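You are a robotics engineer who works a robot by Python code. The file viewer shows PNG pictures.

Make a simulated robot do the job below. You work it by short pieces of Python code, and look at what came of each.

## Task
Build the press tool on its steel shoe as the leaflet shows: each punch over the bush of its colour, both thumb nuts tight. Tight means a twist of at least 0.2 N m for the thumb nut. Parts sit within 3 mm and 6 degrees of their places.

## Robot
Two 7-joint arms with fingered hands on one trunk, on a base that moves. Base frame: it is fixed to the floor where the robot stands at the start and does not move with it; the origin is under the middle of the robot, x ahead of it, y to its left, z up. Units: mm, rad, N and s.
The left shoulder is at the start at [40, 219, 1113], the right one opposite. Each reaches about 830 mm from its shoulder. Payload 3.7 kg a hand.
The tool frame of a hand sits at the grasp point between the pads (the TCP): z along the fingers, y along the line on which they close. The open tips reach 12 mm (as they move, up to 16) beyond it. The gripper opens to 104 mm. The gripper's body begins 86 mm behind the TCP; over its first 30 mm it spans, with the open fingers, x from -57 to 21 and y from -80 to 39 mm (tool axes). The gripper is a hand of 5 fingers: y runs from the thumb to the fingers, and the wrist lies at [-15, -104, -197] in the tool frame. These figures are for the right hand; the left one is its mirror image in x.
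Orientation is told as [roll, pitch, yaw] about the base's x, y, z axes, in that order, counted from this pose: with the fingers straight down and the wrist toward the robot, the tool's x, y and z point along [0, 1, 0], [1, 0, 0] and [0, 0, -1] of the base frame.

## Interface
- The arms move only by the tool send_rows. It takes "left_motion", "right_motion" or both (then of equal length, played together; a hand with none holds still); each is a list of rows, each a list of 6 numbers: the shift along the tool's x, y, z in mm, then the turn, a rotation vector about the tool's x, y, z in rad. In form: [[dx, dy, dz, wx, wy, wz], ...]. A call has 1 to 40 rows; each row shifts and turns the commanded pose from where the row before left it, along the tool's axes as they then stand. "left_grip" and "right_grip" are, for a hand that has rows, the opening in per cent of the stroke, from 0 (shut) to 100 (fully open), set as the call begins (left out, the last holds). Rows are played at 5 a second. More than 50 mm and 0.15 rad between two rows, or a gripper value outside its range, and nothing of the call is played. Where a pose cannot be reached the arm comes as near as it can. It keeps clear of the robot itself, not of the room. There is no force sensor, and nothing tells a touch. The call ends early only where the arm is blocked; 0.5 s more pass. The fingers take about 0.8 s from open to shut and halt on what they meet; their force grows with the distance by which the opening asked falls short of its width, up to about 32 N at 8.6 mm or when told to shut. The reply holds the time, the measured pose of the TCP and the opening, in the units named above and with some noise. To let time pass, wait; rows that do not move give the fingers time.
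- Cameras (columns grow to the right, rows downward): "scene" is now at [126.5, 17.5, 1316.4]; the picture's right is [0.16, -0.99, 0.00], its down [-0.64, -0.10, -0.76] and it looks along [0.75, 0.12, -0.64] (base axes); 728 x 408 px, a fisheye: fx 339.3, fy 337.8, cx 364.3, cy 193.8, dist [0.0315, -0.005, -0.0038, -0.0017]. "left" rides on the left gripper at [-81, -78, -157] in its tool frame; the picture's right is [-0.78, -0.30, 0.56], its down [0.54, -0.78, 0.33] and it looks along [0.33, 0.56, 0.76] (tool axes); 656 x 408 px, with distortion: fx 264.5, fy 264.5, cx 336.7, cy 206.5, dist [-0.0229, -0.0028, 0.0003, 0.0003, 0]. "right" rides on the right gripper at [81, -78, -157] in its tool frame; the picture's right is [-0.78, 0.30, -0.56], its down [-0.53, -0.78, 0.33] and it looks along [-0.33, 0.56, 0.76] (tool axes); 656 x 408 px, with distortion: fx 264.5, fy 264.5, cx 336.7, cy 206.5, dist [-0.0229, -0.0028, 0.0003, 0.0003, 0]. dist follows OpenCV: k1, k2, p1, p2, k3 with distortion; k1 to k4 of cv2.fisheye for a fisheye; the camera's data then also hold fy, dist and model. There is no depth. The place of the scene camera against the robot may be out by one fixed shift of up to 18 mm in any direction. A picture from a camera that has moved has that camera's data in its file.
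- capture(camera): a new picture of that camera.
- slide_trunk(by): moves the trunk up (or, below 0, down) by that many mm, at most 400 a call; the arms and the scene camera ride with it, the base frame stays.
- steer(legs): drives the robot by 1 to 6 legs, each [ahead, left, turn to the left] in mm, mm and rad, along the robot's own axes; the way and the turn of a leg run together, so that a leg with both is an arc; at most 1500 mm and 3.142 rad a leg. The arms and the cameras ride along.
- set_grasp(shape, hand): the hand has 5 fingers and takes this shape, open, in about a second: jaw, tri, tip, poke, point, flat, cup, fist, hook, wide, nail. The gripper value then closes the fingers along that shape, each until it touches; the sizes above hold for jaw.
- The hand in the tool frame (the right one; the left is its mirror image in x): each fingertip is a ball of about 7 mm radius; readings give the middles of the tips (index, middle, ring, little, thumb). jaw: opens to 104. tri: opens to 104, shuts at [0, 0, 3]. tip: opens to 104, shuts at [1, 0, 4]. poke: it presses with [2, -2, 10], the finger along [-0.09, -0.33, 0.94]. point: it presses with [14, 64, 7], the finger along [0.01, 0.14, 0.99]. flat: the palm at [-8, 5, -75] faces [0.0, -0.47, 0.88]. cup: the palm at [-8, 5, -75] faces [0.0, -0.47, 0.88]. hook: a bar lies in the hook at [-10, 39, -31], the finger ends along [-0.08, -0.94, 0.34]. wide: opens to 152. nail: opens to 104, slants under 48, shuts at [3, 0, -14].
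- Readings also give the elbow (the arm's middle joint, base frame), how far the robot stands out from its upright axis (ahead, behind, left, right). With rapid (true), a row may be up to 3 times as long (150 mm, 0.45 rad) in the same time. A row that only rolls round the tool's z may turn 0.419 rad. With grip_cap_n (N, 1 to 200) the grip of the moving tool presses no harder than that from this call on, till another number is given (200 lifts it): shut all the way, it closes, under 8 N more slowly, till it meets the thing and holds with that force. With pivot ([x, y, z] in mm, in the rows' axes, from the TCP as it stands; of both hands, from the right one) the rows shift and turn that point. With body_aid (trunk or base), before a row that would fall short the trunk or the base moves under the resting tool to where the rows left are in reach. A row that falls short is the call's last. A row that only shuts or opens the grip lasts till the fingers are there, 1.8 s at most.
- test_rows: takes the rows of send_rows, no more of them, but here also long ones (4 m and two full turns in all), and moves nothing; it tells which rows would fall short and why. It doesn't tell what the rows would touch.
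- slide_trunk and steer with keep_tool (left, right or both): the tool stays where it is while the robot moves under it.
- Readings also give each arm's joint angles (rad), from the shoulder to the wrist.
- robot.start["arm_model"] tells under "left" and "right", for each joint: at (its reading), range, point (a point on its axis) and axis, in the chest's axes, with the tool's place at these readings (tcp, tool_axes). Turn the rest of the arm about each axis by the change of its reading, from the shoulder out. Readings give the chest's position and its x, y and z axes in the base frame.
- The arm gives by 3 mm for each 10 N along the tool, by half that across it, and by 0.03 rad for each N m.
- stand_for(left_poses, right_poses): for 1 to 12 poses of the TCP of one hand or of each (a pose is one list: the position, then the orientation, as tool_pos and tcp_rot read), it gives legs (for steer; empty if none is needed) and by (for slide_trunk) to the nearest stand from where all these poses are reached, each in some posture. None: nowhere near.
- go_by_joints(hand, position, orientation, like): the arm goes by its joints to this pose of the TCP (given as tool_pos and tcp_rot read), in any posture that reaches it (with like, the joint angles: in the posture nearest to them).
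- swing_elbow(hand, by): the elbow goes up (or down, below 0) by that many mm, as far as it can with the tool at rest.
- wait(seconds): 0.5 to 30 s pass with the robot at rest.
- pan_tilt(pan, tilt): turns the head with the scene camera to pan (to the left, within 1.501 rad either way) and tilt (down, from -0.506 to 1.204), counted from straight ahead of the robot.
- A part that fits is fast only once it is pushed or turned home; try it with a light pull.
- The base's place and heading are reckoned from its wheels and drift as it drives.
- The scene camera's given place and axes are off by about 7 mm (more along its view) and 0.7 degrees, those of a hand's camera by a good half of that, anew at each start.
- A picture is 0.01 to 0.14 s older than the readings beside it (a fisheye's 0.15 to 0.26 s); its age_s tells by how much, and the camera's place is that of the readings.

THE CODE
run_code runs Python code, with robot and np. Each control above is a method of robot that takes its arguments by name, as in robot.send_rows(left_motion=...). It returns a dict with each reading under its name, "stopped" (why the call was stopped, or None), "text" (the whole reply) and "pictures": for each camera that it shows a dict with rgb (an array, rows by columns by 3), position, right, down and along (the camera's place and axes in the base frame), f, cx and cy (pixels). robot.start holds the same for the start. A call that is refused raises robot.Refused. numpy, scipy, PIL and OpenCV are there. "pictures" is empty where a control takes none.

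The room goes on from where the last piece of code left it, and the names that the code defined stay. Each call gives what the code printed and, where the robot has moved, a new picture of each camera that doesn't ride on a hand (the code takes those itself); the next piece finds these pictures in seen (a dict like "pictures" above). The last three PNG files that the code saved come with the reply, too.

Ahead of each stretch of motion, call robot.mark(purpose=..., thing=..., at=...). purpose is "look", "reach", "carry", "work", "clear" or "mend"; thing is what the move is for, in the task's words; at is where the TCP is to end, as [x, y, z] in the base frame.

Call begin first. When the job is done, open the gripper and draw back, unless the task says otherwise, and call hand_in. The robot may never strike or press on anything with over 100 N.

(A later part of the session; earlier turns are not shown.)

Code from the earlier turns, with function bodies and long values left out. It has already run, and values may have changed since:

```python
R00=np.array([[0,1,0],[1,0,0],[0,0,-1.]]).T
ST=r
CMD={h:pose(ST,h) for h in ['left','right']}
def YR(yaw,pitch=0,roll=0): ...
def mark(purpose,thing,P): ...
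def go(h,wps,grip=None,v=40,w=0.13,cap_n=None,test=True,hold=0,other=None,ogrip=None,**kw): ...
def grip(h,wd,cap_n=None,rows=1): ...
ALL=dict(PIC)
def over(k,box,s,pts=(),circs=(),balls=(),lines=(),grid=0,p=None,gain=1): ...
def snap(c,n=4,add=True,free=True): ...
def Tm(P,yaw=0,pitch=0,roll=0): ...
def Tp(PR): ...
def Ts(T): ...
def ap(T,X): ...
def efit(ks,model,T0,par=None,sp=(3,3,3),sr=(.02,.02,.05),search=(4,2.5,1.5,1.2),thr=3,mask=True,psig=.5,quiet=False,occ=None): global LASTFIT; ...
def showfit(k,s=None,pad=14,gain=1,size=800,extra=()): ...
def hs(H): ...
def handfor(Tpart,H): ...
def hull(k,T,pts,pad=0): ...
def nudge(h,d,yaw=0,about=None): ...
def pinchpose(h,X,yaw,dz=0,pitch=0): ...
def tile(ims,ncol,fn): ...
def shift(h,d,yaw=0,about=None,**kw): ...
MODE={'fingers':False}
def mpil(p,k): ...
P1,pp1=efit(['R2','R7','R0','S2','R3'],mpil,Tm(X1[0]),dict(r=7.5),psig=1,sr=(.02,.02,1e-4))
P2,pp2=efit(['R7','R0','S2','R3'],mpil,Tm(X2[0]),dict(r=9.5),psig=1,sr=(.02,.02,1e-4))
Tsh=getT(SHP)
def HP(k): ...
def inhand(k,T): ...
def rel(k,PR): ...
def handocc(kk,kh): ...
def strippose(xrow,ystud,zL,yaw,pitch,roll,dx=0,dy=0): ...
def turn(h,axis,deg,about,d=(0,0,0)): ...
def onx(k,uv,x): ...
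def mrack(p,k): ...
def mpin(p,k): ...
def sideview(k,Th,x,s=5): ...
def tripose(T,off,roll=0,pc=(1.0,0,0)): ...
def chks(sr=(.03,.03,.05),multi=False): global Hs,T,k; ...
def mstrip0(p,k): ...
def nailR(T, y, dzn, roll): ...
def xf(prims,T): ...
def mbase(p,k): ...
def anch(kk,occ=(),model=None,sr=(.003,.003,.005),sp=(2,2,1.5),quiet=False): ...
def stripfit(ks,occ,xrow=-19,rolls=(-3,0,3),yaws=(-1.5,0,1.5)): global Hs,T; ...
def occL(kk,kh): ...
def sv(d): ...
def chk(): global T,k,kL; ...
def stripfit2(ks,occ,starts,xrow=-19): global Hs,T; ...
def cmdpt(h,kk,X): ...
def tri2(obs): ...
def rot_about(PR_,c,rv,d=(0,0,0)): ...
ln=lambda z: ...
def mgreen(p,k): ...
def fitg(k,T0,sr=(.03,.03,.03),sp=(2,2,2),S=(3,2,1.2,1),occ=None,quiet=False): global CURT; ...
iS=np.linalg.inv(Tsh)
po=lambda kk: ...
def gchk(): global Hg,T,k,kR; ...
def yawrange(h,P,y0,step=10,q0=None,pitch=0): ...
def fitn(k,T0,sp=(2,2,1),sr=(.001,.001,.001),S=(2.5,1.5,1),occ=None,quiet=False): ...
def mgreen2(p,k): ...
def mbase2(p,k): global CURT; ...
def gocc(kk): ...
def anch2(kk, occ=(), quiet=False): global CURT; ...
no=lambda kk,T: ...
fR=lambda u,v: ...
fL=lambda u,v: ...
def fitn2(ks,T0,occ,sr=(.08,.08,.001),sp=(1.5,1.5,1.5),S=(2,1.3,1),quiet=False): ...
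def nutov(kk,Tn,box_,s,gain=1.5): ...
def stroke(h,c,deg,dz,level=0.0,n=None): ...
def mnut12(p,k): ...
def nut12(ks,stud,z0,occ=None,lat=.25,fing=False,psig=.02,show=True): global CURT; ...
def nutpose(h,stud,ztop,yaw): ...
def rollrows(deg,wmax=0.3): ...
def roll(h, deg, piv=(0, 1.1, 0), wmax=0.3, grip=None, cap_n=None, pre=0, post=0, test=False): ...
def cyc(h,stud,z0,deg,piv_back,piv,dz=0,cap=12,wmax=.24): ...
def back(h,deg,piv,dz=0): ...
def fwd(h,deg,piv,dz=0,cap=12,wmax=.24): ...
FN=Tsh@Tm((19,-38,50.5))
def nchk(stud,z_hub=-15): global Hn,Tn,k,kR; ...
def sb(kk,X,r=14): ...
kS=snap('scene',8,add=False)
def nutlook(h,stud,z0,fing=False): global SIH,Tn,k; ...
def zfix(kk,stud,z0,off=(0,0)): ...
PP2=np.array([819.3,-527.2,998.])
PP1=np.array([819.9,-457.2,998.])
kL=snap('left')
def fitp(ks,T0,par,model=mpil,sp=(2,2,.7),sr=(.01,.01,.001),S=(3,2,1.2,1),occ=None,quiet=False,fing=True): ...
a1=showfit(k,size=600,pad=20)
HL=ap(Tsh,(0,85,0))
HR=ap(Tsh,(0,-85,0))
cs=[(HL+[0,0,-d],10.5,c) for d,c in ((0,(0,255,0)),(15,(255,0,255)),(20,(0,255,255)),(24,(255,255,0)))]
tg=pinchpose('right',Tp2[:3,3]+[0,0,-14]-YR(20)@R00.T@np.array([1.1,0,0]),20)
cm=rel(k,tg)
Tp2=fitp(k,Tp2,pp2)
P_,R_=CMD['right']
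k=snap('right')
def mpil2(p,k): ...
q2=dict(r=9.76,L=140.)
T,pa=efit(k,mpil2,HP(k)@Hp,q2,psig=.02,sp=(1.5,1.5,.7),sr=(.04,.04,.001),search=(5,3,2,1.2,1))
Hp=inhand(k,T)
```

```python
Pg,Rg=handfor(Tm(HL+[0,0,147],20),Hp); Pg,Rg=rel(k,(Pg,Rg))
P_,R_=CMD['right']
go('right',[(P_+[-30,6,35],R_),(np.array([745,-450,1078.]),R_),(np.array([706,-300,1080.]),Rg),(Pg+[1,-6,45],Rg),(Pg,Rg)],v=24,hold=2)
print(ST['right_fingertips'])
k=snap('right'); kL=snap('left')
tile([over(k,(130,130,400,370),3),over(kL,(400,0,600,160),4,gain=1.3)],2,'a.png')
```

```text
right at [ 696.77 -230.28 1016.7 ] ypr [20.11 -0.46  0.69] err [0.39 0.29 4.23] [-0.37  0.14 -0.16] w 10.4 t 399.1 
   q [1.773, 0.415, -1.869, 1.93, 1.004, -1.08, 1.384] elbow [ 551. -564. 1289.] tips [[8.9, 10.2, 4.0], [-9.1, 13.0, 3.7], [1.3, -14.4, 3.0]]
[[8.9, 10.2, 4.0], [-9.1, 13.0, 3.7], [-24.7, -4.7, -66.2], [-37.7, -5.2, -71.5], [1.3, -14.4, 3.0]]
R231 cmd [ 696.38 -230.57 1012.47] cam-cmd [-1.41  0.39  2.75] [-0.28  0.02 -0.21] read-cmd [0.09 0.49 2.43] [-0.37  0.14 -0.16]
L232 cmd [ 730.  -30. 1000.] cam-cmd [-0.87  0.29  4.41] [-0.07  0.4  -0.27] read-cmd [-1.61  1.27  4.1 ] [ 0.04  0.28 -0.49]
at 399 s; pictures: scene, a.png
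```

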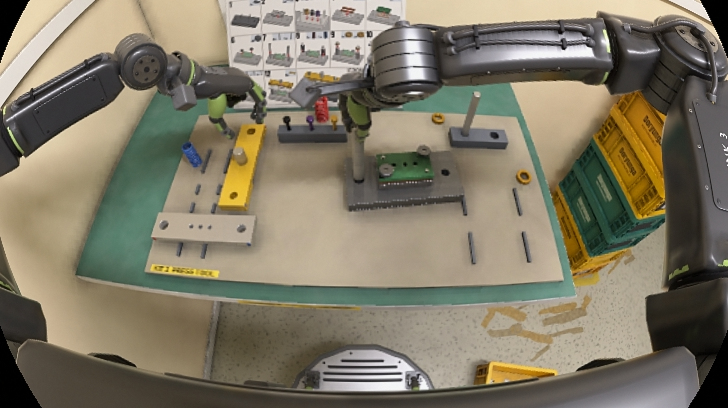

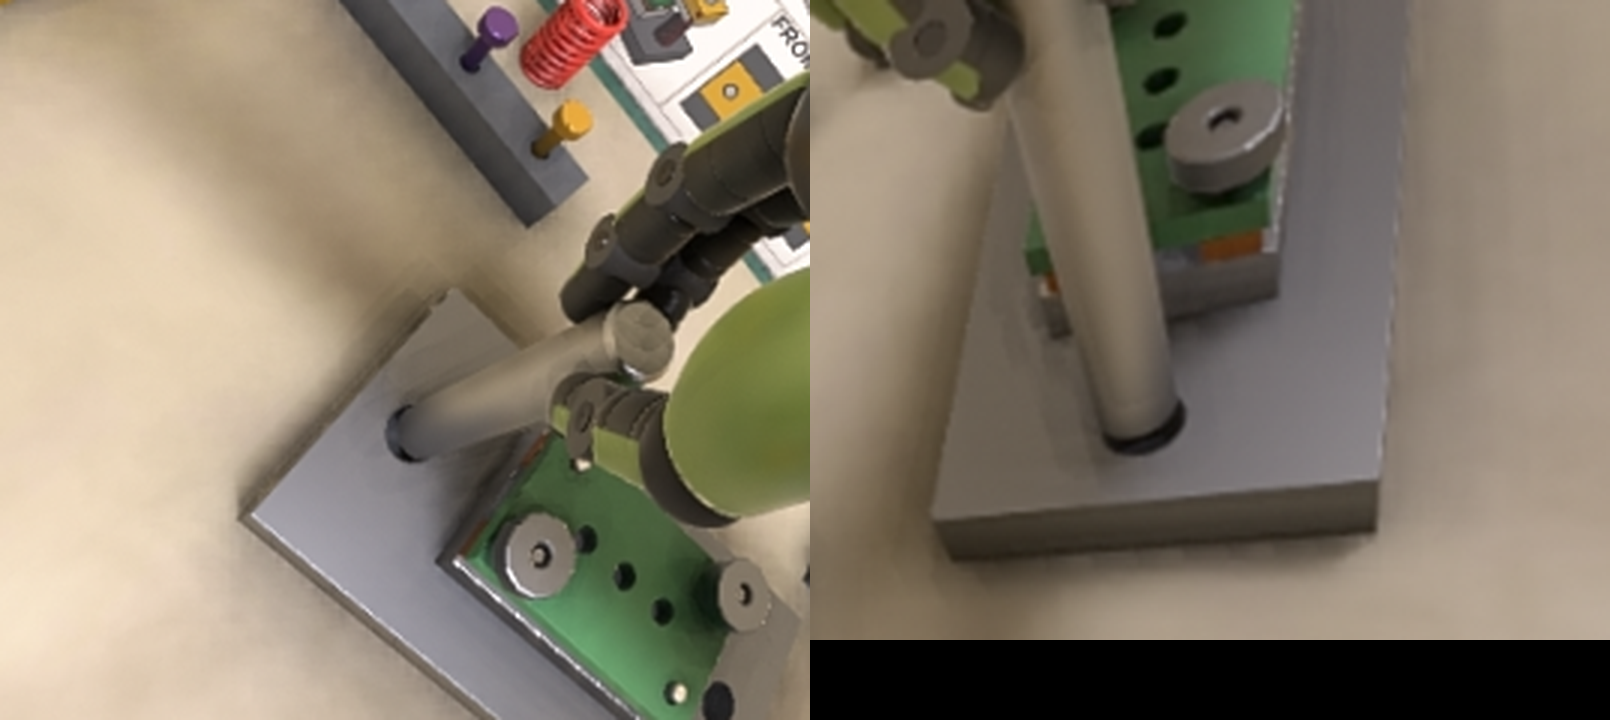

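```python
NN=Tsh@Tm((-19,38,50.5))
def cyl(kk,T,r,z0,z1,pad=1): return hull(kk,T,[(r*np.cos(a),r*np.sin(a),z) for a in np.arange(12)*np.pi/6 for z in (z0,z1)],pad)
def handpoly(kk,kh,pad=2):
    # outline of the other hand's fingers (tri/jaw) in picture kk
    Th=HP(kh); t=ALL[kh]['tips']; out=[]
    ball=np.array([(x,y,z) for x in (-1,0,1) for y in (-1,0,1) for z in (-1,0,1) if (x,y,z)!=(0,0,0)],float); ball/=np.linalg.norm(ball,axis=1)[:,None]
    for i,es,r in ((0,[(0,0,0),(0,12,-16),(0,26,-40),(0,15,-85)],8),(1,[(0,0,0),(0,12,-16),(0,26,-40),(0,15,-85)],8),(4,[(0,0,0),(0,-14,-22),(0,-24,-55),(0,-20,-95)],11)):
        for a,b in zip(es[:-1],es[1:]): out.append(hull(kk,Th,np.r_[t[i]+a+r*ball,t[i]+b+(r+2)*ball],pad))
    return out
STAND=[]   # (T,r,z0,z1) of parts that stand on the shoe
def stocc(kk): return [no(kk,FN),no(kk,NN)]+[cyl(kk,*s) for s in STAND]
def pchk(hole,par,h='right',views=('o','s'),show=True):
    global k,kO,kS,T,Hp
    o='left' if h=='right' else 'right'; r=par['r']
    k=snap(h); T=HP(k)@Hp; anch2(k,[cyl(k,T,r+1.5,1,-141)]+stocc(k),quiet=True); T=HP(k)@Hp; ks=[k]; occ={k:[]}
    if 'o' in views:
        kO=snap(o); anch2(kO,[cyl(kO,T,r+2,1,-141)]+stocc(kO)+handpoly(kO,k),quiet=True); ks.append(kO); occ[kO]=handpoly(kO,k)
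    if 's' in views:
        kS=snap('scene',6,add=False); anch2(kS,[cyl(kS,T,r+2,1,-141)]+stocc(kS)+handpoly(kS,k),quiet=True); ks.append(kS); occ[kS]=handpoly(kS,k)
    zb=ap(iS@T,(0,0,-140))[2]
    def model(p,k_):
        z1=-136 if zb>0 else -138-zb
        m=[('y',(0,0),p['r'],z1,-4,40),('c',(0,0,-1),p['r'],'far')]
        if zb>2: m.append(('c',(0,0,-p['L']+1.2),p['r'],'near'))
        return m
    MODE['fingers']=True
    T,_=efit(ks,model,T,par,psig=.02,sp=(1.2,1.2,.7),sr=(.03,.03,.001),search=(4,2.5,1.5,1),occ=occ,quiet=True); MODE['fingers']=False
    Hp=inhand(k,T); Tr=iS@T
    print('top',np.round(Tr[:3,3]-[*hole,0],2),'foot',np.round(ap(Tr,(0,0,-140))-[*hole,0],2),'in hand',hs(Hp))
    if show: tile([showfit(kk,size=560,gain=1.3,pad=10,extra=[(ap(Tsh,(*hole,0)),r+.7)]) for kk in ks],3,'a.png')
pchk((0,85),q2)
```

```text
R233 cmd [ 696.38 -230.57 1012.47] cam-cmd [-1.41  0.39  2.75] [-0.28  0.02 -0.21] read-cmd [0.09 0.49 2.43] [-0.37  0.14 -0.16]
L234 cmd [ 730.  -30. 1000.] cam-cmd [-0.87  0.29  4.41] [-0.07  0.4  -0.27] read-cmd [-1.61  1.27  4.1 ] [ 0.04  0.28 -0.49]
picture S235
top [  1.    -0.82 147.49] foot [ 0.68 -0.7   7.5 ] in hand [ 1.28  1.09 14.53] ypr [-0.19  0.59 -0.93]
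at 399 s; pictures: a.png
```

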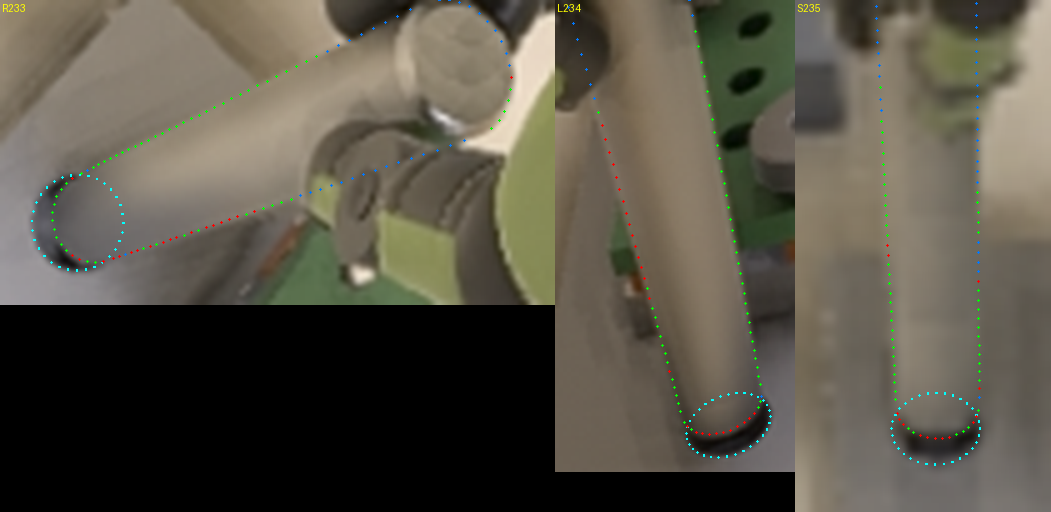

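```python
P_,R_=CMD['right']
go('right',[(P_+sv((-0.6,0.6,-4)),R_),(P_+sv((-0.6,0.6,-17)),R_)],v=3,test=False)
print(ST['right_fingertips'])
pchk((0,85),q2)
```

```text
right at [ 695.97 -230.93  998.5 ] ypr [20.06 -0.52  0.74] err [ 0.24 -0.9   3.03] [-0.3   0.11 -0.22] w 10.4 t 400.8 
   q [1.735, 0.41, -1.883, 1.927, 0.951, -1.073, 1.408] elbow [ 552. -563. 1278.] tips [[10.2, 10.7, 4.2], [-10.3, 12.7, 3.4], [1.3, -14.4, 3.0]]
[[10.2, 10.7, 4.2], [-10.3, 12.7, 3.4], [-24.7, -4.7, -66.2], [-37.7, -5.2, -71.5], [1.3, -14.4, 3.0]]
R236 cmd [ 695.73 -230.03  995.47] cam-cmd [-0.97  0.03  0.99] [-0.2   0.12 -0.33] read-cmd [-0.06 -0.7   1.23] [-0.3   0.11 -0.22]
L237 cmd [ 730.  -30. 1000.] cam-cmd [-0.77  0.27  4.41] [-0.07  0.4  -0.26] read-cmd [-1.57  1.36  4.1 ] [ 0.04  0.28 -0.49]
picture S238
top [  0.47  -0.49 129.8 ] foot [  0.39  -0.85 -10.2 ] in hand [ 1.39  0.75 14.33] ypr [-0.19  0.45 -1.15]
at 401 s; pictures: scene, a.png
```

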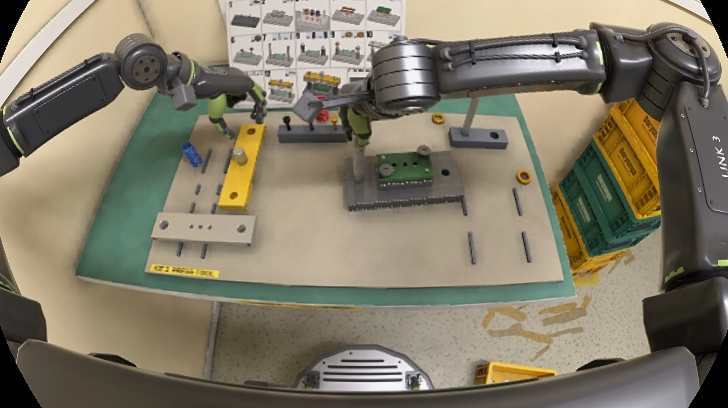

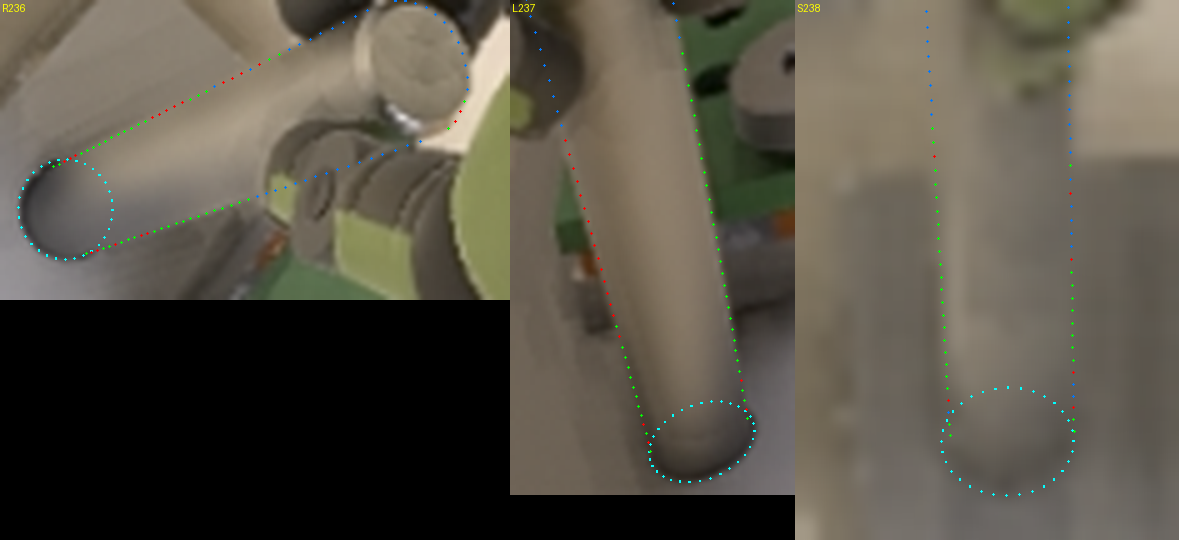

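```python
mark('work','thick pillar',HL+[0,0,105])
shift('right',sv((-0.1,0.3,-15)),v=3,cap_n=22,hold=1)
print(ST['right_fingertips'])
pchk((0,85),q2)
```

```text
right at [ 697.78 -229.4   989.6 ] ypr [20.23 -1.15  0.86] err [2.18 0.35 9.13] [ 0.03 -0.44 -0.04] w 7.9 t 403.0 
   q [1.707, 0.407, -1.89, 1.918, 0.911, -1.063, 1.419] elbow [ 556. -562. 1271.] tips [[8.5, 6.1, 3.3], [-12.0, 11.7, 3.9], [-0.8, -10.2, 1.7]]
   wanted [ -0.13   0.29 -15.  ] read [ 1.81  1.54 -8.9 ]
[[8.5, 6.1, 3.3], [-12.0, 11.7, 3.9], [-24.7, -4.7, -66.2], [-36.1, -5.2, -71.1], [-0.8, -10.2, 1.7]]
R239 cmd [ 695.6  -229.74  980.47] cam-cmd [-0.61  1.45  8.  ] [-0.04 -0.4  -0.2 ] read-cmd [1.88 0.55 7.33] [ 0.03 -0.44 -0.04]
L240 cmd [ 730.  -30. 1000.] cam-cmd [-1.19  0.46  4.54] [-0.07  0.39 -0.26] read-cmd [-1.98  1.42  4.2 ] [ 0.04  0.28 -0.49]
picture S241
top [  4.93  -2.37 120.94] foot [  0.13  -0.15 -18.96] in hand [ 3.12 -3.13 14.66] ypr [-0.22  2.51  0.28]
at 403 s; pictures: scene, a.png
```

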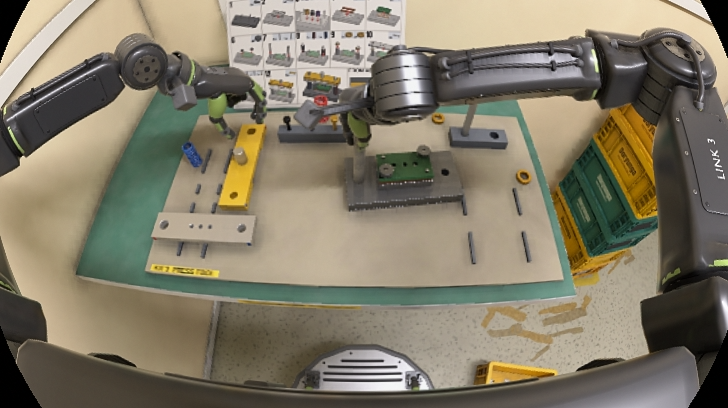

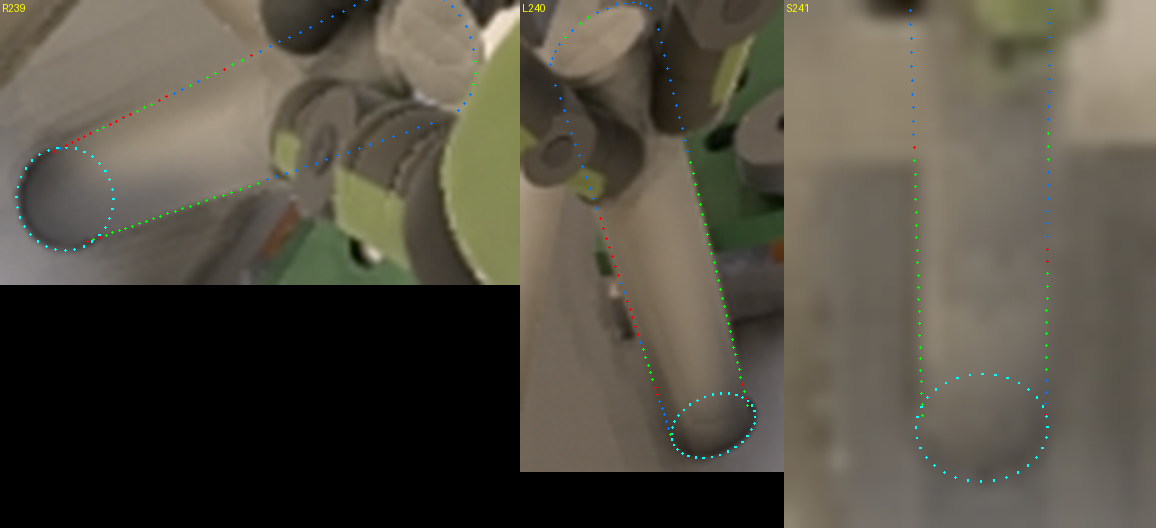

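```python
P_,R_=CMD['right']
go('right',[(P_+sv((-2.2,2.2,5.0)),R_)],v=2.5,cap_n=10,test=False,hold=1)
print(ST['right_fingertips']); pchk((0,85),q2,show=False)
shift('right',(0,0,3.5),v=2)
print(ST['right_fingertips']); pchk((0,85),q2)
```

```text
right at [ 691.39 -228.65  990.8 ] ypr [19.94 -0.4   0.69] err [-1.8  -0.88  5.33] [-0.39  0.2  -0.33] w 7.7 t 404.2 
   q [1.71, 0.407, -1.887, 1.932, 0.92, -1.079, 1.424] elbow [ 555. -561. 1271.] tips [[9.3, 7.4, 2.6], [-10.3, 12.0, 3.8], [2.2, -9.9, 2.5]]
[[9.3, 7.4, 2.6], [-10.3, 12.0, 3.8], [-24.7, -4.7, -66.2], [-36.1, -5.2, -71.1], [2.2, -9.9, 2.5]]
R242 cmd [ 693.19 -227.77  985.47] cam-cmd [-1.85 -2.4   1.7 ] [-0.31  0.06 -0.28] read-cmd [-2.1  -0.68  3.53] [-0.39  0.2  -0.33]
L243 cmd [ 730.  -30. 1000.] cam-cmd [-0.75  0.27  4.52] [-0.07  0.4  -0.26] read-cmd [-1.52  1.23  4.2 ] [ 0.04  0.28 -0.49]
picture S244
top [ -0.23  -3.34 120.83] foot [ -0.46   1.22 -19.09] in hand [ 1.96 -3.71 14.48] ypr [-0.16  0.02  0.84]
right at [ 692.56 -227.61  992.4 ] ypr [19.94 -0.57  0.8 ] err [-0.63  0.16  3.43] [-0.23  0.08 -0.33] w 9.1 t 405.0 
   q [1.714, 0.405, -1.881, 1.93, 0.929, -1.082, 1.421] elbow [ 555. -563. 1275.] tips [[9.3, 7.4, 2.6], [-10.3, 12.0, 3.8], [0.5, -11.3, 3.5]]
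   wanted [0.  0.  3.5] read [1.17 1.04 1.6 ]
[[9.3, 7.4, 2.6], [-10.3, 12.0, 3.8], [-24.7, -4.7, -66.2], [-36.1, -5.2, -71.1], [0.5, -11.3, 3.5]]
R245 cmd [ 693.19 -227.77  988.97] cam-cmd [-0.29  0.52  3.11] [-0.31  0.11 -0.37] read-cmd [-0.93  0.36  1.63] [-0.23  0.08 -0.33]
L246 cmd [ 730.  -30. 1000.] cam-cmd [-0.85  0.3   4.52] [-0.07  0.4  -0.26] read-cmd [-1.61  1.27  4.2 ] [ 0.04  0.28 -0.49]
picture S247
top [ -0.19  -3.28 123.75] foot [ -0.89   1.36 -16.17] in hand [ 1.73 -4.58 14.16] ypr [-0.17  0.25  0.86]
at 405 s; pictures: scene, a.png
```

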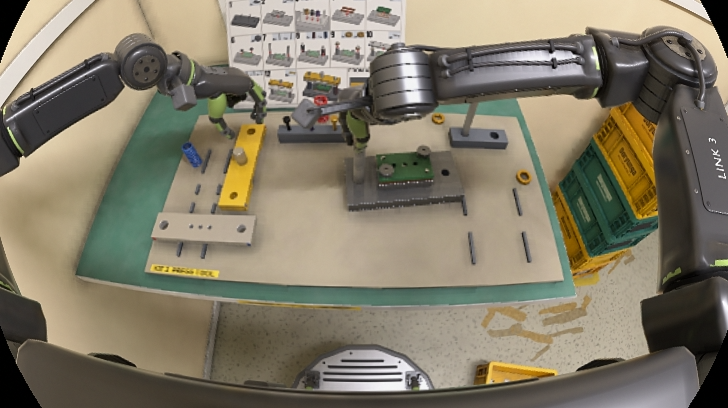

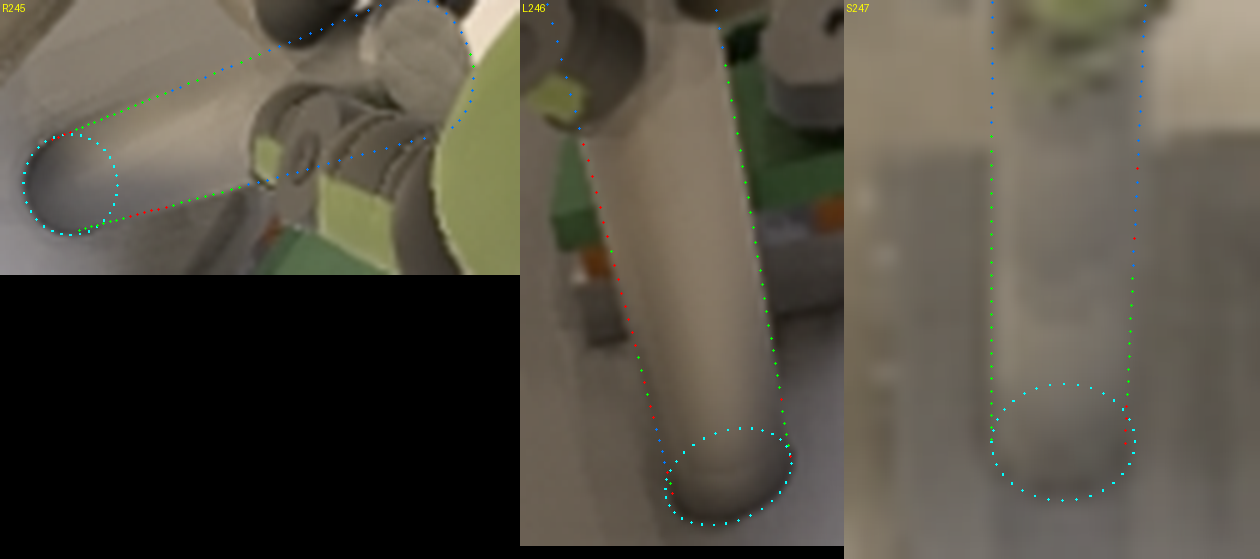

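```python
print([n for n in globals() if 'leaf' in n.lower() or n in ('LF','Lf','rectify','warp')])
tile([over('L136',(0,60,200,300),4,gain=1.5),over('L157',(0,40,200,260),4,gain=1.5),over('L228',(50,30,360,230),3,gain=1.3)],2,'a.png')
```

```text
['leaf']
at 405 s; pictures: a.png
```

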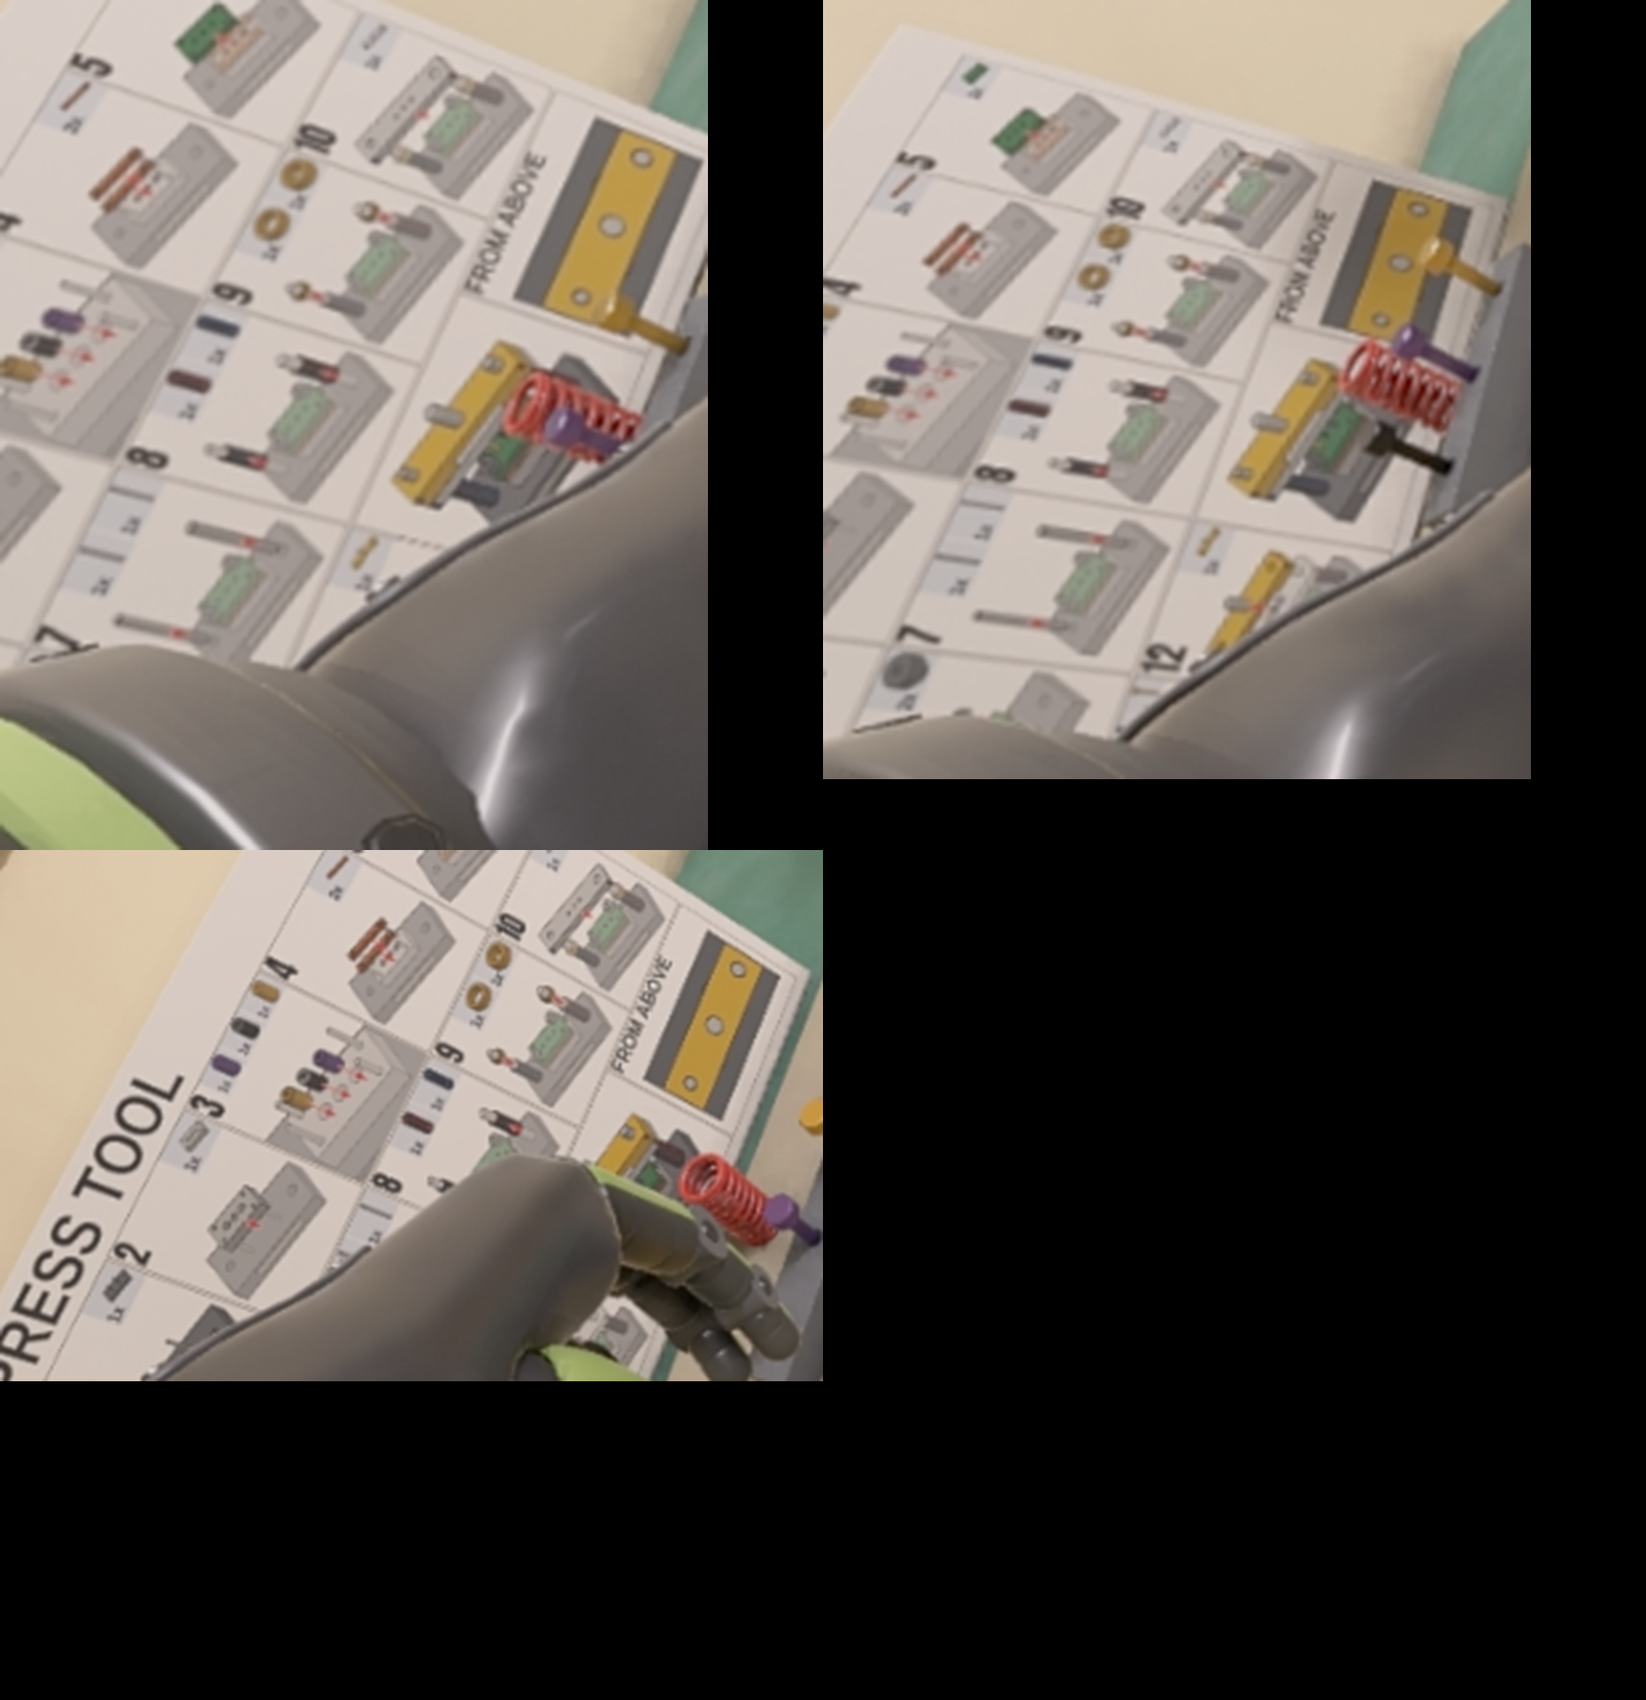

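```python
P_,R_=CMD['right']
go('right',[(P_+sv((0.2,2.5,-5.0)),R_)],v=2.5,test=False)
tg=pinchpose('right',PP1+[0,0,-15],20); hov=(tg[0]+[0,1,36],tg[1])
mark('clear','thick pillar',CMD['right'][0]+[0,0,45])
grip('right',34,rows=1)
P_,R_=CMD['right']
mark('reach','thin pillar',tg[0])
go('right',[(P_+[0,0,42],R_),(P_+[35,-60,56],R_),(hov[0]+[-15,25,10],hov[1]),hov],v=28,hold=1)
k=snap('right'); kL=snap('left')
Tp1=fitp(k,Tm(PP1,20),pp1); print('in hand',hs(inhand(k,Tp1))); a1=showfit(k,size=600,pad=20)
P2T=Tsh@Tm((0,85,120.5)); STAND.append((P2T,11,0,-120))
anch2(kL,stocc(kL),quiet=True); kS=snap('scene',6,add=False); anch2(kS,stocc(kS),quiet=True)
def mpil3(p,k): return [('y',(0,0),p['r'],-116,-4,40),('c',(0,0,-1),p['r'],'far'),('c',(0,0,0),p['r']-1.1)]
P2T=fitp([kL,kS],P2T,q2,model=mpil3,sp=(2,2,2),sr=(.02,.02,.001),fing=False); print(Ts(iS@P2T),ap(iS@P2T,(0,0,-120)))
tile([a1,showfit(kL,size=600,gain=1.2),showfit(kS,size=600)],3,'a.png')
```

```text
right at [ 693.56 -224.89  989.6 ] ypr [19.94 -0.63  0.63] err [0.42 0.38 5.63] [-0.37 -0.04 -0.33] w 7.7 t 406.0 
   q [1.705, 0.396, -1.883, 1.918, 0.922, -1.079, 1.422] elbow [ 555. -564. 1269.] tips [[9.0, 7.4, 4.8], [-7.9, 12.8, 3.4], [-0.1, -11.6, 3.0]]
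right at [ 693.17 -225.05  987.9 ] ypr [19.94 -0.52  0.63] err [0.03 0.21 3.93] [-0.41  0.07 -0.33] w 34.6 t 407.4 
   q [1.702, 0.394, -1.885, 1.916, 0.918, -1.079, 1.424] elbow [ 556. -558. 1267.] tips [[8.4, 23.4, 3.8], [-7.8, 23.7, 4.7], [-0.1, -25.1, 3.2]]
right at [ 819.26 -458.59 1021.5 ] ypr [20.11  0.   -0.11] err [-1.44 -0.77  4.8 ] [-0.11 -0.04  0.11] w 34.6 t 411.1 
   q [1.766, 0.819, -1.911, 1.534, 1.431, -0.778, 0.468] elbow [ 485. -675. 1273.] tips [[8.4, 23.4, 3.8], [-7.8, 23.7, 4.7], [-0.1, -25.1, 3.2]]
R248 cmd [ 820.7  -457.82 1016.7 ] cam-cmd [-3.34  1.13  2.42] [-0.05  0.01  0.11] read-cmd [-1.74 -0.57  3.  ] [-0.11 -0.04  0.11]
L249 cmd [ 730.  -30. 1000.] cam-cmd [-0.09 -2.72  4.39] [-0.06  0.26 -0.25] read-cmd [-1.   -0.16  4.6 ] [ 0.04  0.28 -0.49]
fit ['R248'] [ 820.44 -457.45  998.3 ] ypr [20.    0.48 -0.01] {'r': 7.61} sd [0.4  0.19 0.63] [0.25 0.49 0.06] n [91] rms 0.27
in hand [  1.12  -0.11 -19.91] ypr [-0.06  0.47  0.03]
picture S250
fit ['L249', 'S250'] [ 695.77 -231.27 1002.12] ypr [ 5.73 -0.    1.59] {'r': 9.78, 'L': 140.0} sd [0.1  0.15 0.15] [0.18 0.11 0.06] n [105, 110] rms 0.22
[ -0.73  83.13 118.67] ypr [-0.   -0.    1.59] [-0.73 86.46 -1.28]
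at 411 s; pictures: scene, a.png
```

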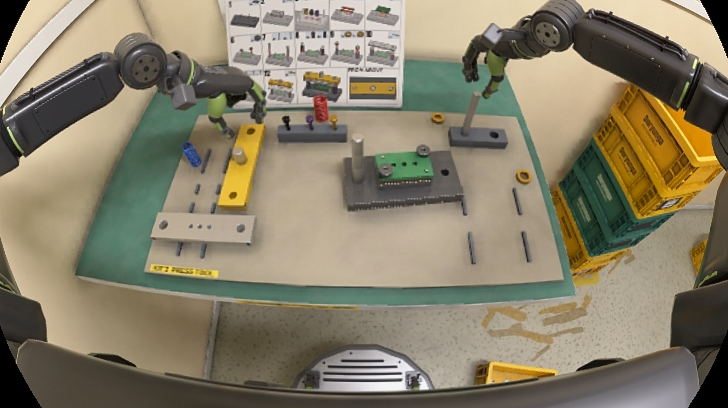

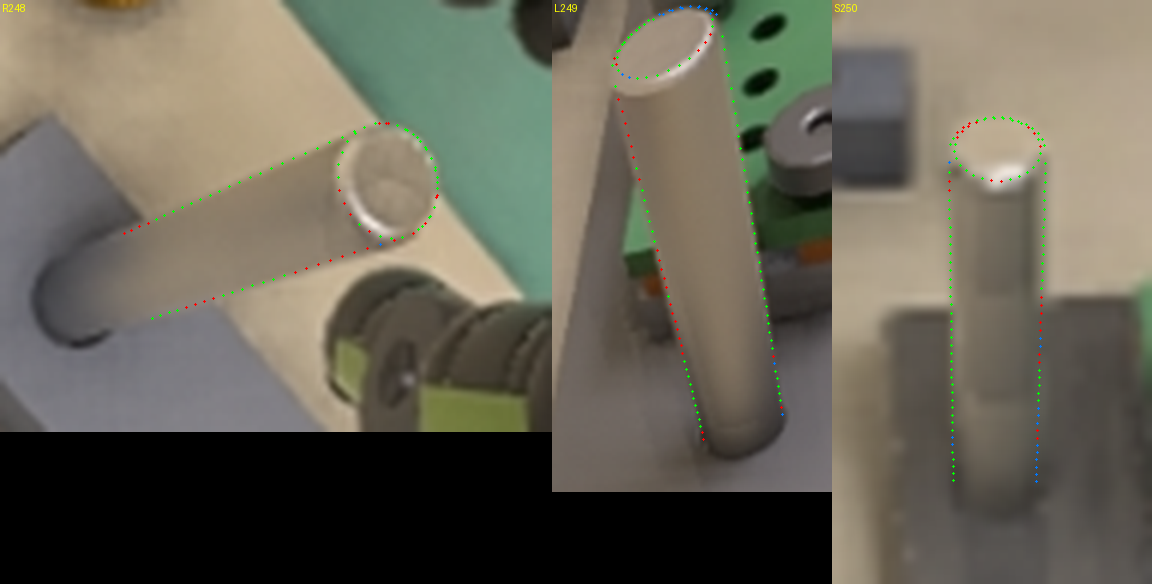

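```python
tg=pinchpose('right',Tp1[:3,3]+[0,0,-14]-YR(20)@R00.T@np.array([1.3,-0.3,0]),20)
cm=rel(k,tg)
go('right',[(cm[0]+[0,0,22],cm[1]),cm],v=7,grip=30,hold=1)
k=snap('right')
Tp1=fitp(k,Tp1,pp1); Hp=inhand(k,Tp1); print('in hand',hs(Hp))
e=(Tp(((0,0,0),R00))@Hp)[:3,3]
if abs(e[0]-1.1)<2 and abs(e[1]-1.5)<1.6:
    grip('right',0,cap_n=10,rows=2); print(ST['right_fingertips'])
    mark('carry','thin pillar',HR+[0,0,105])
    P_,R_=CMD['right']
    go('right',[(P_+[0,0,42],R_)],v=8)
    print(ST['right_fingertips'])
    k=snap('right'); q1=dict(r=7.65,L=140.)
    MODE['fingers']=True
    T,pa=efit(k,mpil2,HP(k)@Hp,q1,psig=.02,sp=(1.5,1.5,.7),sr=(.04,.04,.001),search=(5,3,2,1.2,1)); MODE['fingers']=False
    Hp=inhand(k,T); print('in hand',hs(Hp))
showfit(k,size=800,pad=30).save('a.png')
```

```text
right at [ 820.14 -458.84  983.6 ] ypr [20.11  0.06  0.  ] err [-1.13  0.48  3.11] [-0.07  0.04  0.17] w 29.1 t 412.8 
   q [1.689, 0.808, -1.92, 1.508, 1.375, -0.716, 0.487] elbow [ 490. -669. 1255.] tips [[8.1, 21.8, 4.1], [-8.8, 21.7, 4.2], [0.1, -23.2, 2.6]]
R251 cmd [ 821.27 -459.32  980.49] cam-cmd [-0.39 -0.52  2.34] [-0.11  0.07  0.06] read-cmd [-1.43  0.68  1.31] [-0.07  0.04  0.17]
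fit ['R251'] [ 818.25 -457.12  999.15] ypr [20.01  0.63  0.61] {'r': 7.62} sd [0.41 0.2  0.58] [0.24 0.45 0.06] n [74] rms 0.25
in hand [-1.63  2.85 17.68] ypr [-0.    0.59  0.59]
at 413 s; pictures: scene, a.png
```

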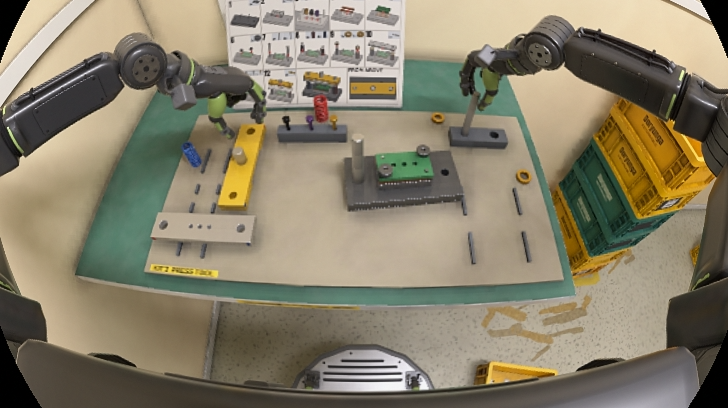

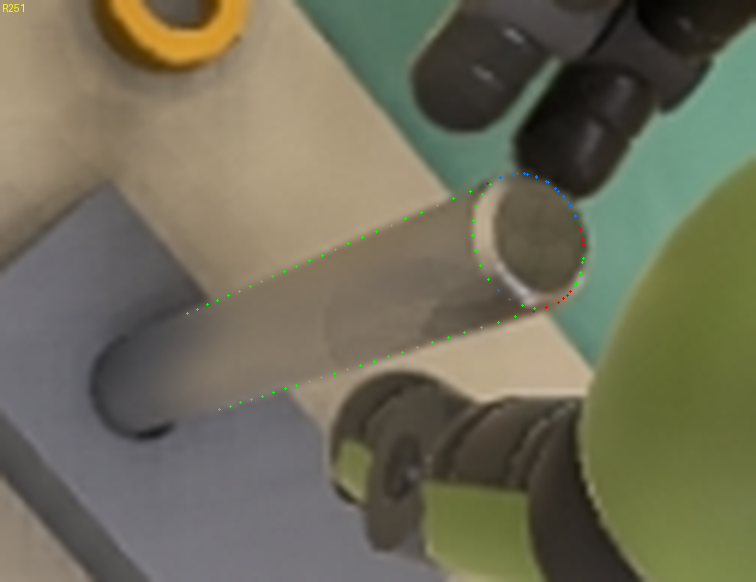

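```python
Rh=CMD['right'][1]@R00.T
go('right',[nudge('right',Rh@np.array([-1.6,0.5,0]))],test=False)
grip('right',0,cap_n=10,rows=2); print(ST['right_fingertips'])
mark('carry','thin pillar',HR+[0,0,105])
P_,R_=CMD['right']
go('right',[(P_+[0,0,42],R_)],v=8)
print(ST['right_fingertips'])
k=snap('right'); q1=dict(r=7.65,L=140.)
Hp=np.linalg.inv(Tp(((0,0,0),R00)))@Tm((0.8,1.6,16.8))
MODE['fingers']=True
T,pa=efit(k,mpil2,HP(k)@Hp,q1,psig=.02,sp=(1.5,1.5,.7),sr=(.04,.04,.001),search=(5,3,2,1.2,1)); MODE['fingers']=False
Hp=inhand(k,T); print('in hand',hs(Hp))
showfit(k,size=800,pad=30).save('a.png')
```

```text
right at [ 819.5  -459.88  984.7 ] ypr [20.11  0.   -0.11] err [-0.09 -0.48  4.21] [-0.15 -0.05  0.17] w 29.1 t 413.2 
   q [1.693, 0.815, -1.92, 1.518, 1.37, -0.717, 0.49] elbow [ 489. -670. 1256.] tips [[8.1, 21.8, 4.1], [-8.8, 21.7, 4.2], [0.1, -23.2, 2.6]]
right at [ 819.2  -459.54  984.3 ] ypr [20.11  0.   -0.11] err [-0.39 -0.15  3.81] [-0.15 -0.05  0.17] w 9.2 t 414.7 
   q [1.691, 0.815, -1.92, 1.52, 1.368, -0.717, 0.492] elbow [ 489. -670. 1256.] tips [[9.8, 12.3, 3.9], [-8.9, 9.6, 3.4], [1.0, -11.7, 4.3]]
[[9.8, 12.3, 3.9], [-8.9, 9.6, 3.4], [-24.6, -7.0, -59.3], [-35.7, -7.4, -65.3], [1.0, -11.7, 4.3]]
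right at [ 820.15 -460.68 1026.6 ] ypr [20.11  0.    0.  ] err [ 0.55 -1.29  4.11] [-0.05 -0.01  0.17] w 8.1 t 416.5 
   q [1.763, 0.827, -1.892, 1.531, 1.438, -0.794, 0.45] elbow [ 484. -674. 1275.] tips [[9.8, 12.3, 3.9], [-8.5, 7.3, 3.2], [1.0, -11.7, 4.3]]
[[9.8, 12.3, 3.9], [-8.5, 7.3, 3.2], [-25.4, -5.3, -65.0], [-35.8, -4.8, -71.5], [1.0, -11.7, 4.3]]
R252 cmd [ 819.59 -459.39 1022.49] cam-cmd [-0.91  0.76  1.89] [-0.05  0.12  0.15] read-cmd [ 0.25 -1.09  2.31] [-0.05 -0.01  0.17]
fit ['R252'] [ 818.5  -455.27 1040.64] ypr [20.02  0.41 -1.18] {'r': 7.66, 'L': 140.0} sd [1.12 0.43 0.69] [0.2  0.49 0.06] n [73] rms 0.16
in hand [ 0.56  4.33 16.99] ypr [-0.    0.38 -1.22]
at 417 s; pictures: scene, a.png
```

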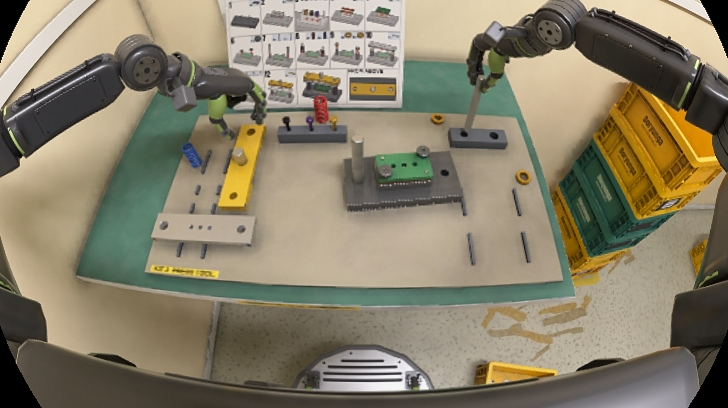

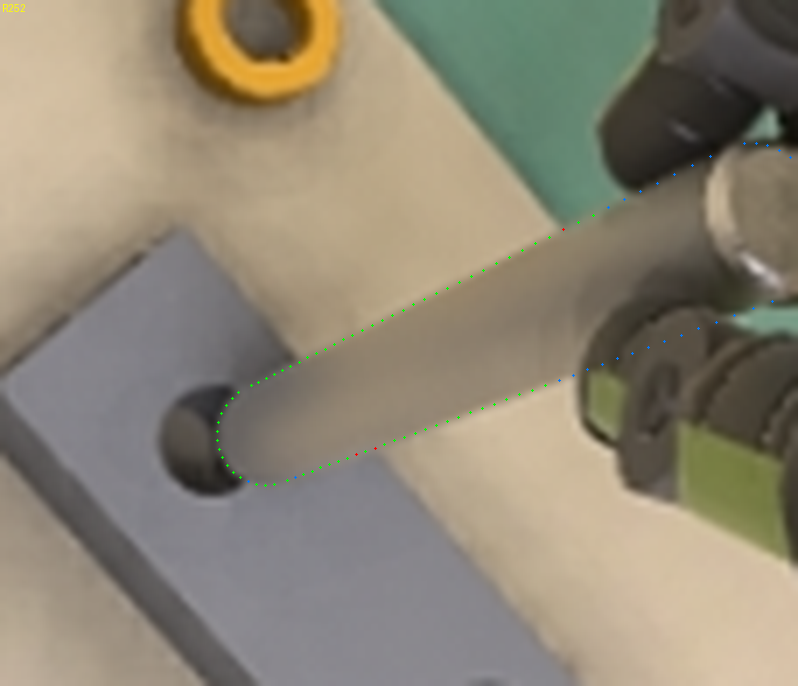

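```python
Pg,Rg=handfor(Tm(HR+[0,0,147],20),Hp); Pg,Rg=rel(k,(Pg,Rg)); Pg=Pg+[0,0,-0.5]
P_,R_=CMD['right']
go('right',[(P_+[-35,18,4],R_),(Pg+[12,-7,8],Rg),(Pg,Rg)],v=22,hold=1)
print(ST['right_fingertips'])
STAND[0]=(P2T,11,0,-120)
pchk((0,-85),q1,views=('s',))
```

```text
right at [ 713.81 -402.72 1016.9 ] ypr [20.   -0.23  1.03] err [-0.64 -0.66  5.22] [-0.25  0.1   0.09] w 8.3 t 418.4 
   q [1.787, 0.927, -1.916, 2.014, 1.098, -0.897, 0.949] elbow [ 461. -696. 1274.] tips [[9.5, 11.0, 4.2], [-8.5, 7.3, 3.2], [1.0, -11.7, 4.3]]
[[9.5, 11.0, 4.2], [-8.5, 7.3, 3.2], [-25.4, -5.3, -65.0], [-35.8, -4.8, -71.5], [1.0, -11.7, 4.3]]
R253 cmd [ 714.45 -402.07 1011.68] cam-cmd [-1.19  0.51  2.86] [-0.14  0.02 -0.01] read-cmd [-0.94 -0.46  3.42] [-0.25  0.1   0.09]
picture S254
top [  1.55  -1.15 147.2 ] foot [-3.73  0.45  7.31] in hand [ 0.77  4.71 16.47] ypr [-0.02  1.83 -0.23]
at 418 s; pictures: scene, a.png
```

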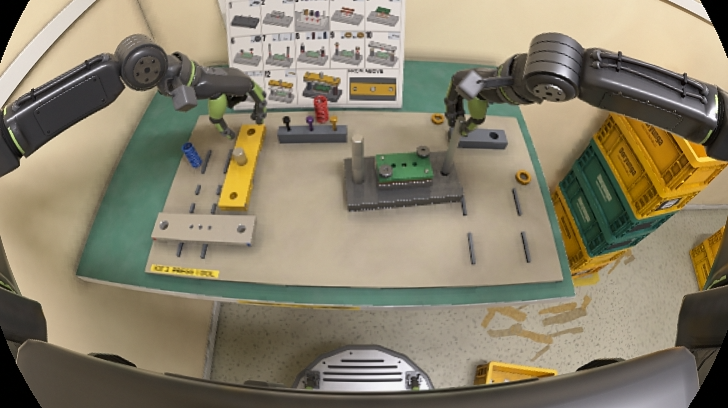

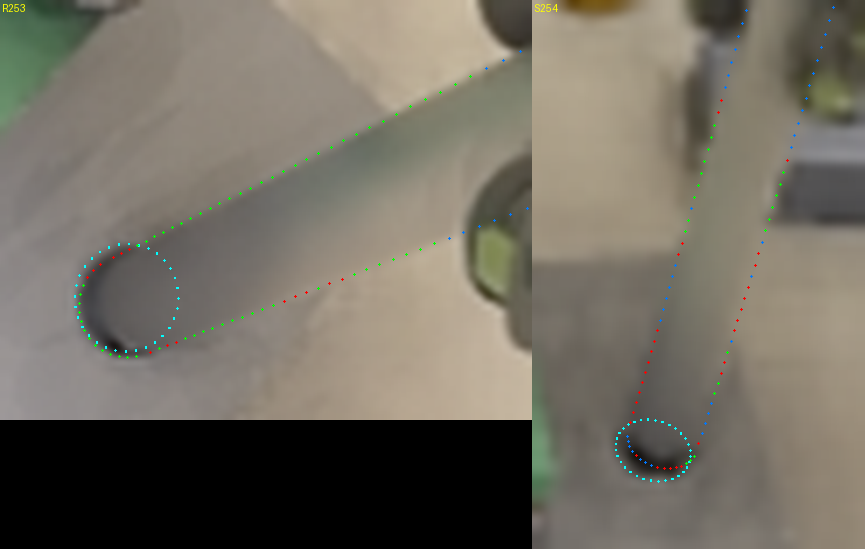

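```python
Hp=np.linalg.inv(Tp(((0,0,0),R00)))@Tm((0.56,4.33,16.99),0,0.38,-1.22)
T=HP(k)@Hp; Tr=iS@T; print('top',Tr[:3,3]-[0,-85,0],'foot',ap(Tr,(0,0,-140))-[0,-85,0])
MODE['fingers']=True
T,_=efit([k,kS],mpil2,T,q1,psig=.02,sp=(1.,1.,.5),sr=(.01,.01,.001),search=(1.5,1),occ={kS:handpoly(kS,k)},quiet=True); MODE['fingers']=False
Tr=iS@T; print('top',Tr[:3,3]-[0,-85,0],'foot',ap(Tr,(0,0,-140))-[0,-85,0]); 
Ft=ap(T,(0,0,-138.8))
tile([over(kk,sb(kk,HR,r_),s_,gain=1.6,circs=[(HR,8.4,(255,0,255)),(Ft,7.65)]) for kk,r_,s_ in ((k,18,20),(kS,12,30))],2,'a.png')
```

```text
top [  1.44  -1.58 147.71] foot [ 0.19 -1.45  7.72]
top [  1.31  -0.9  147.64] foot [-0.85 -1.08  7.66]
at 418 s; pictures: a.png
```

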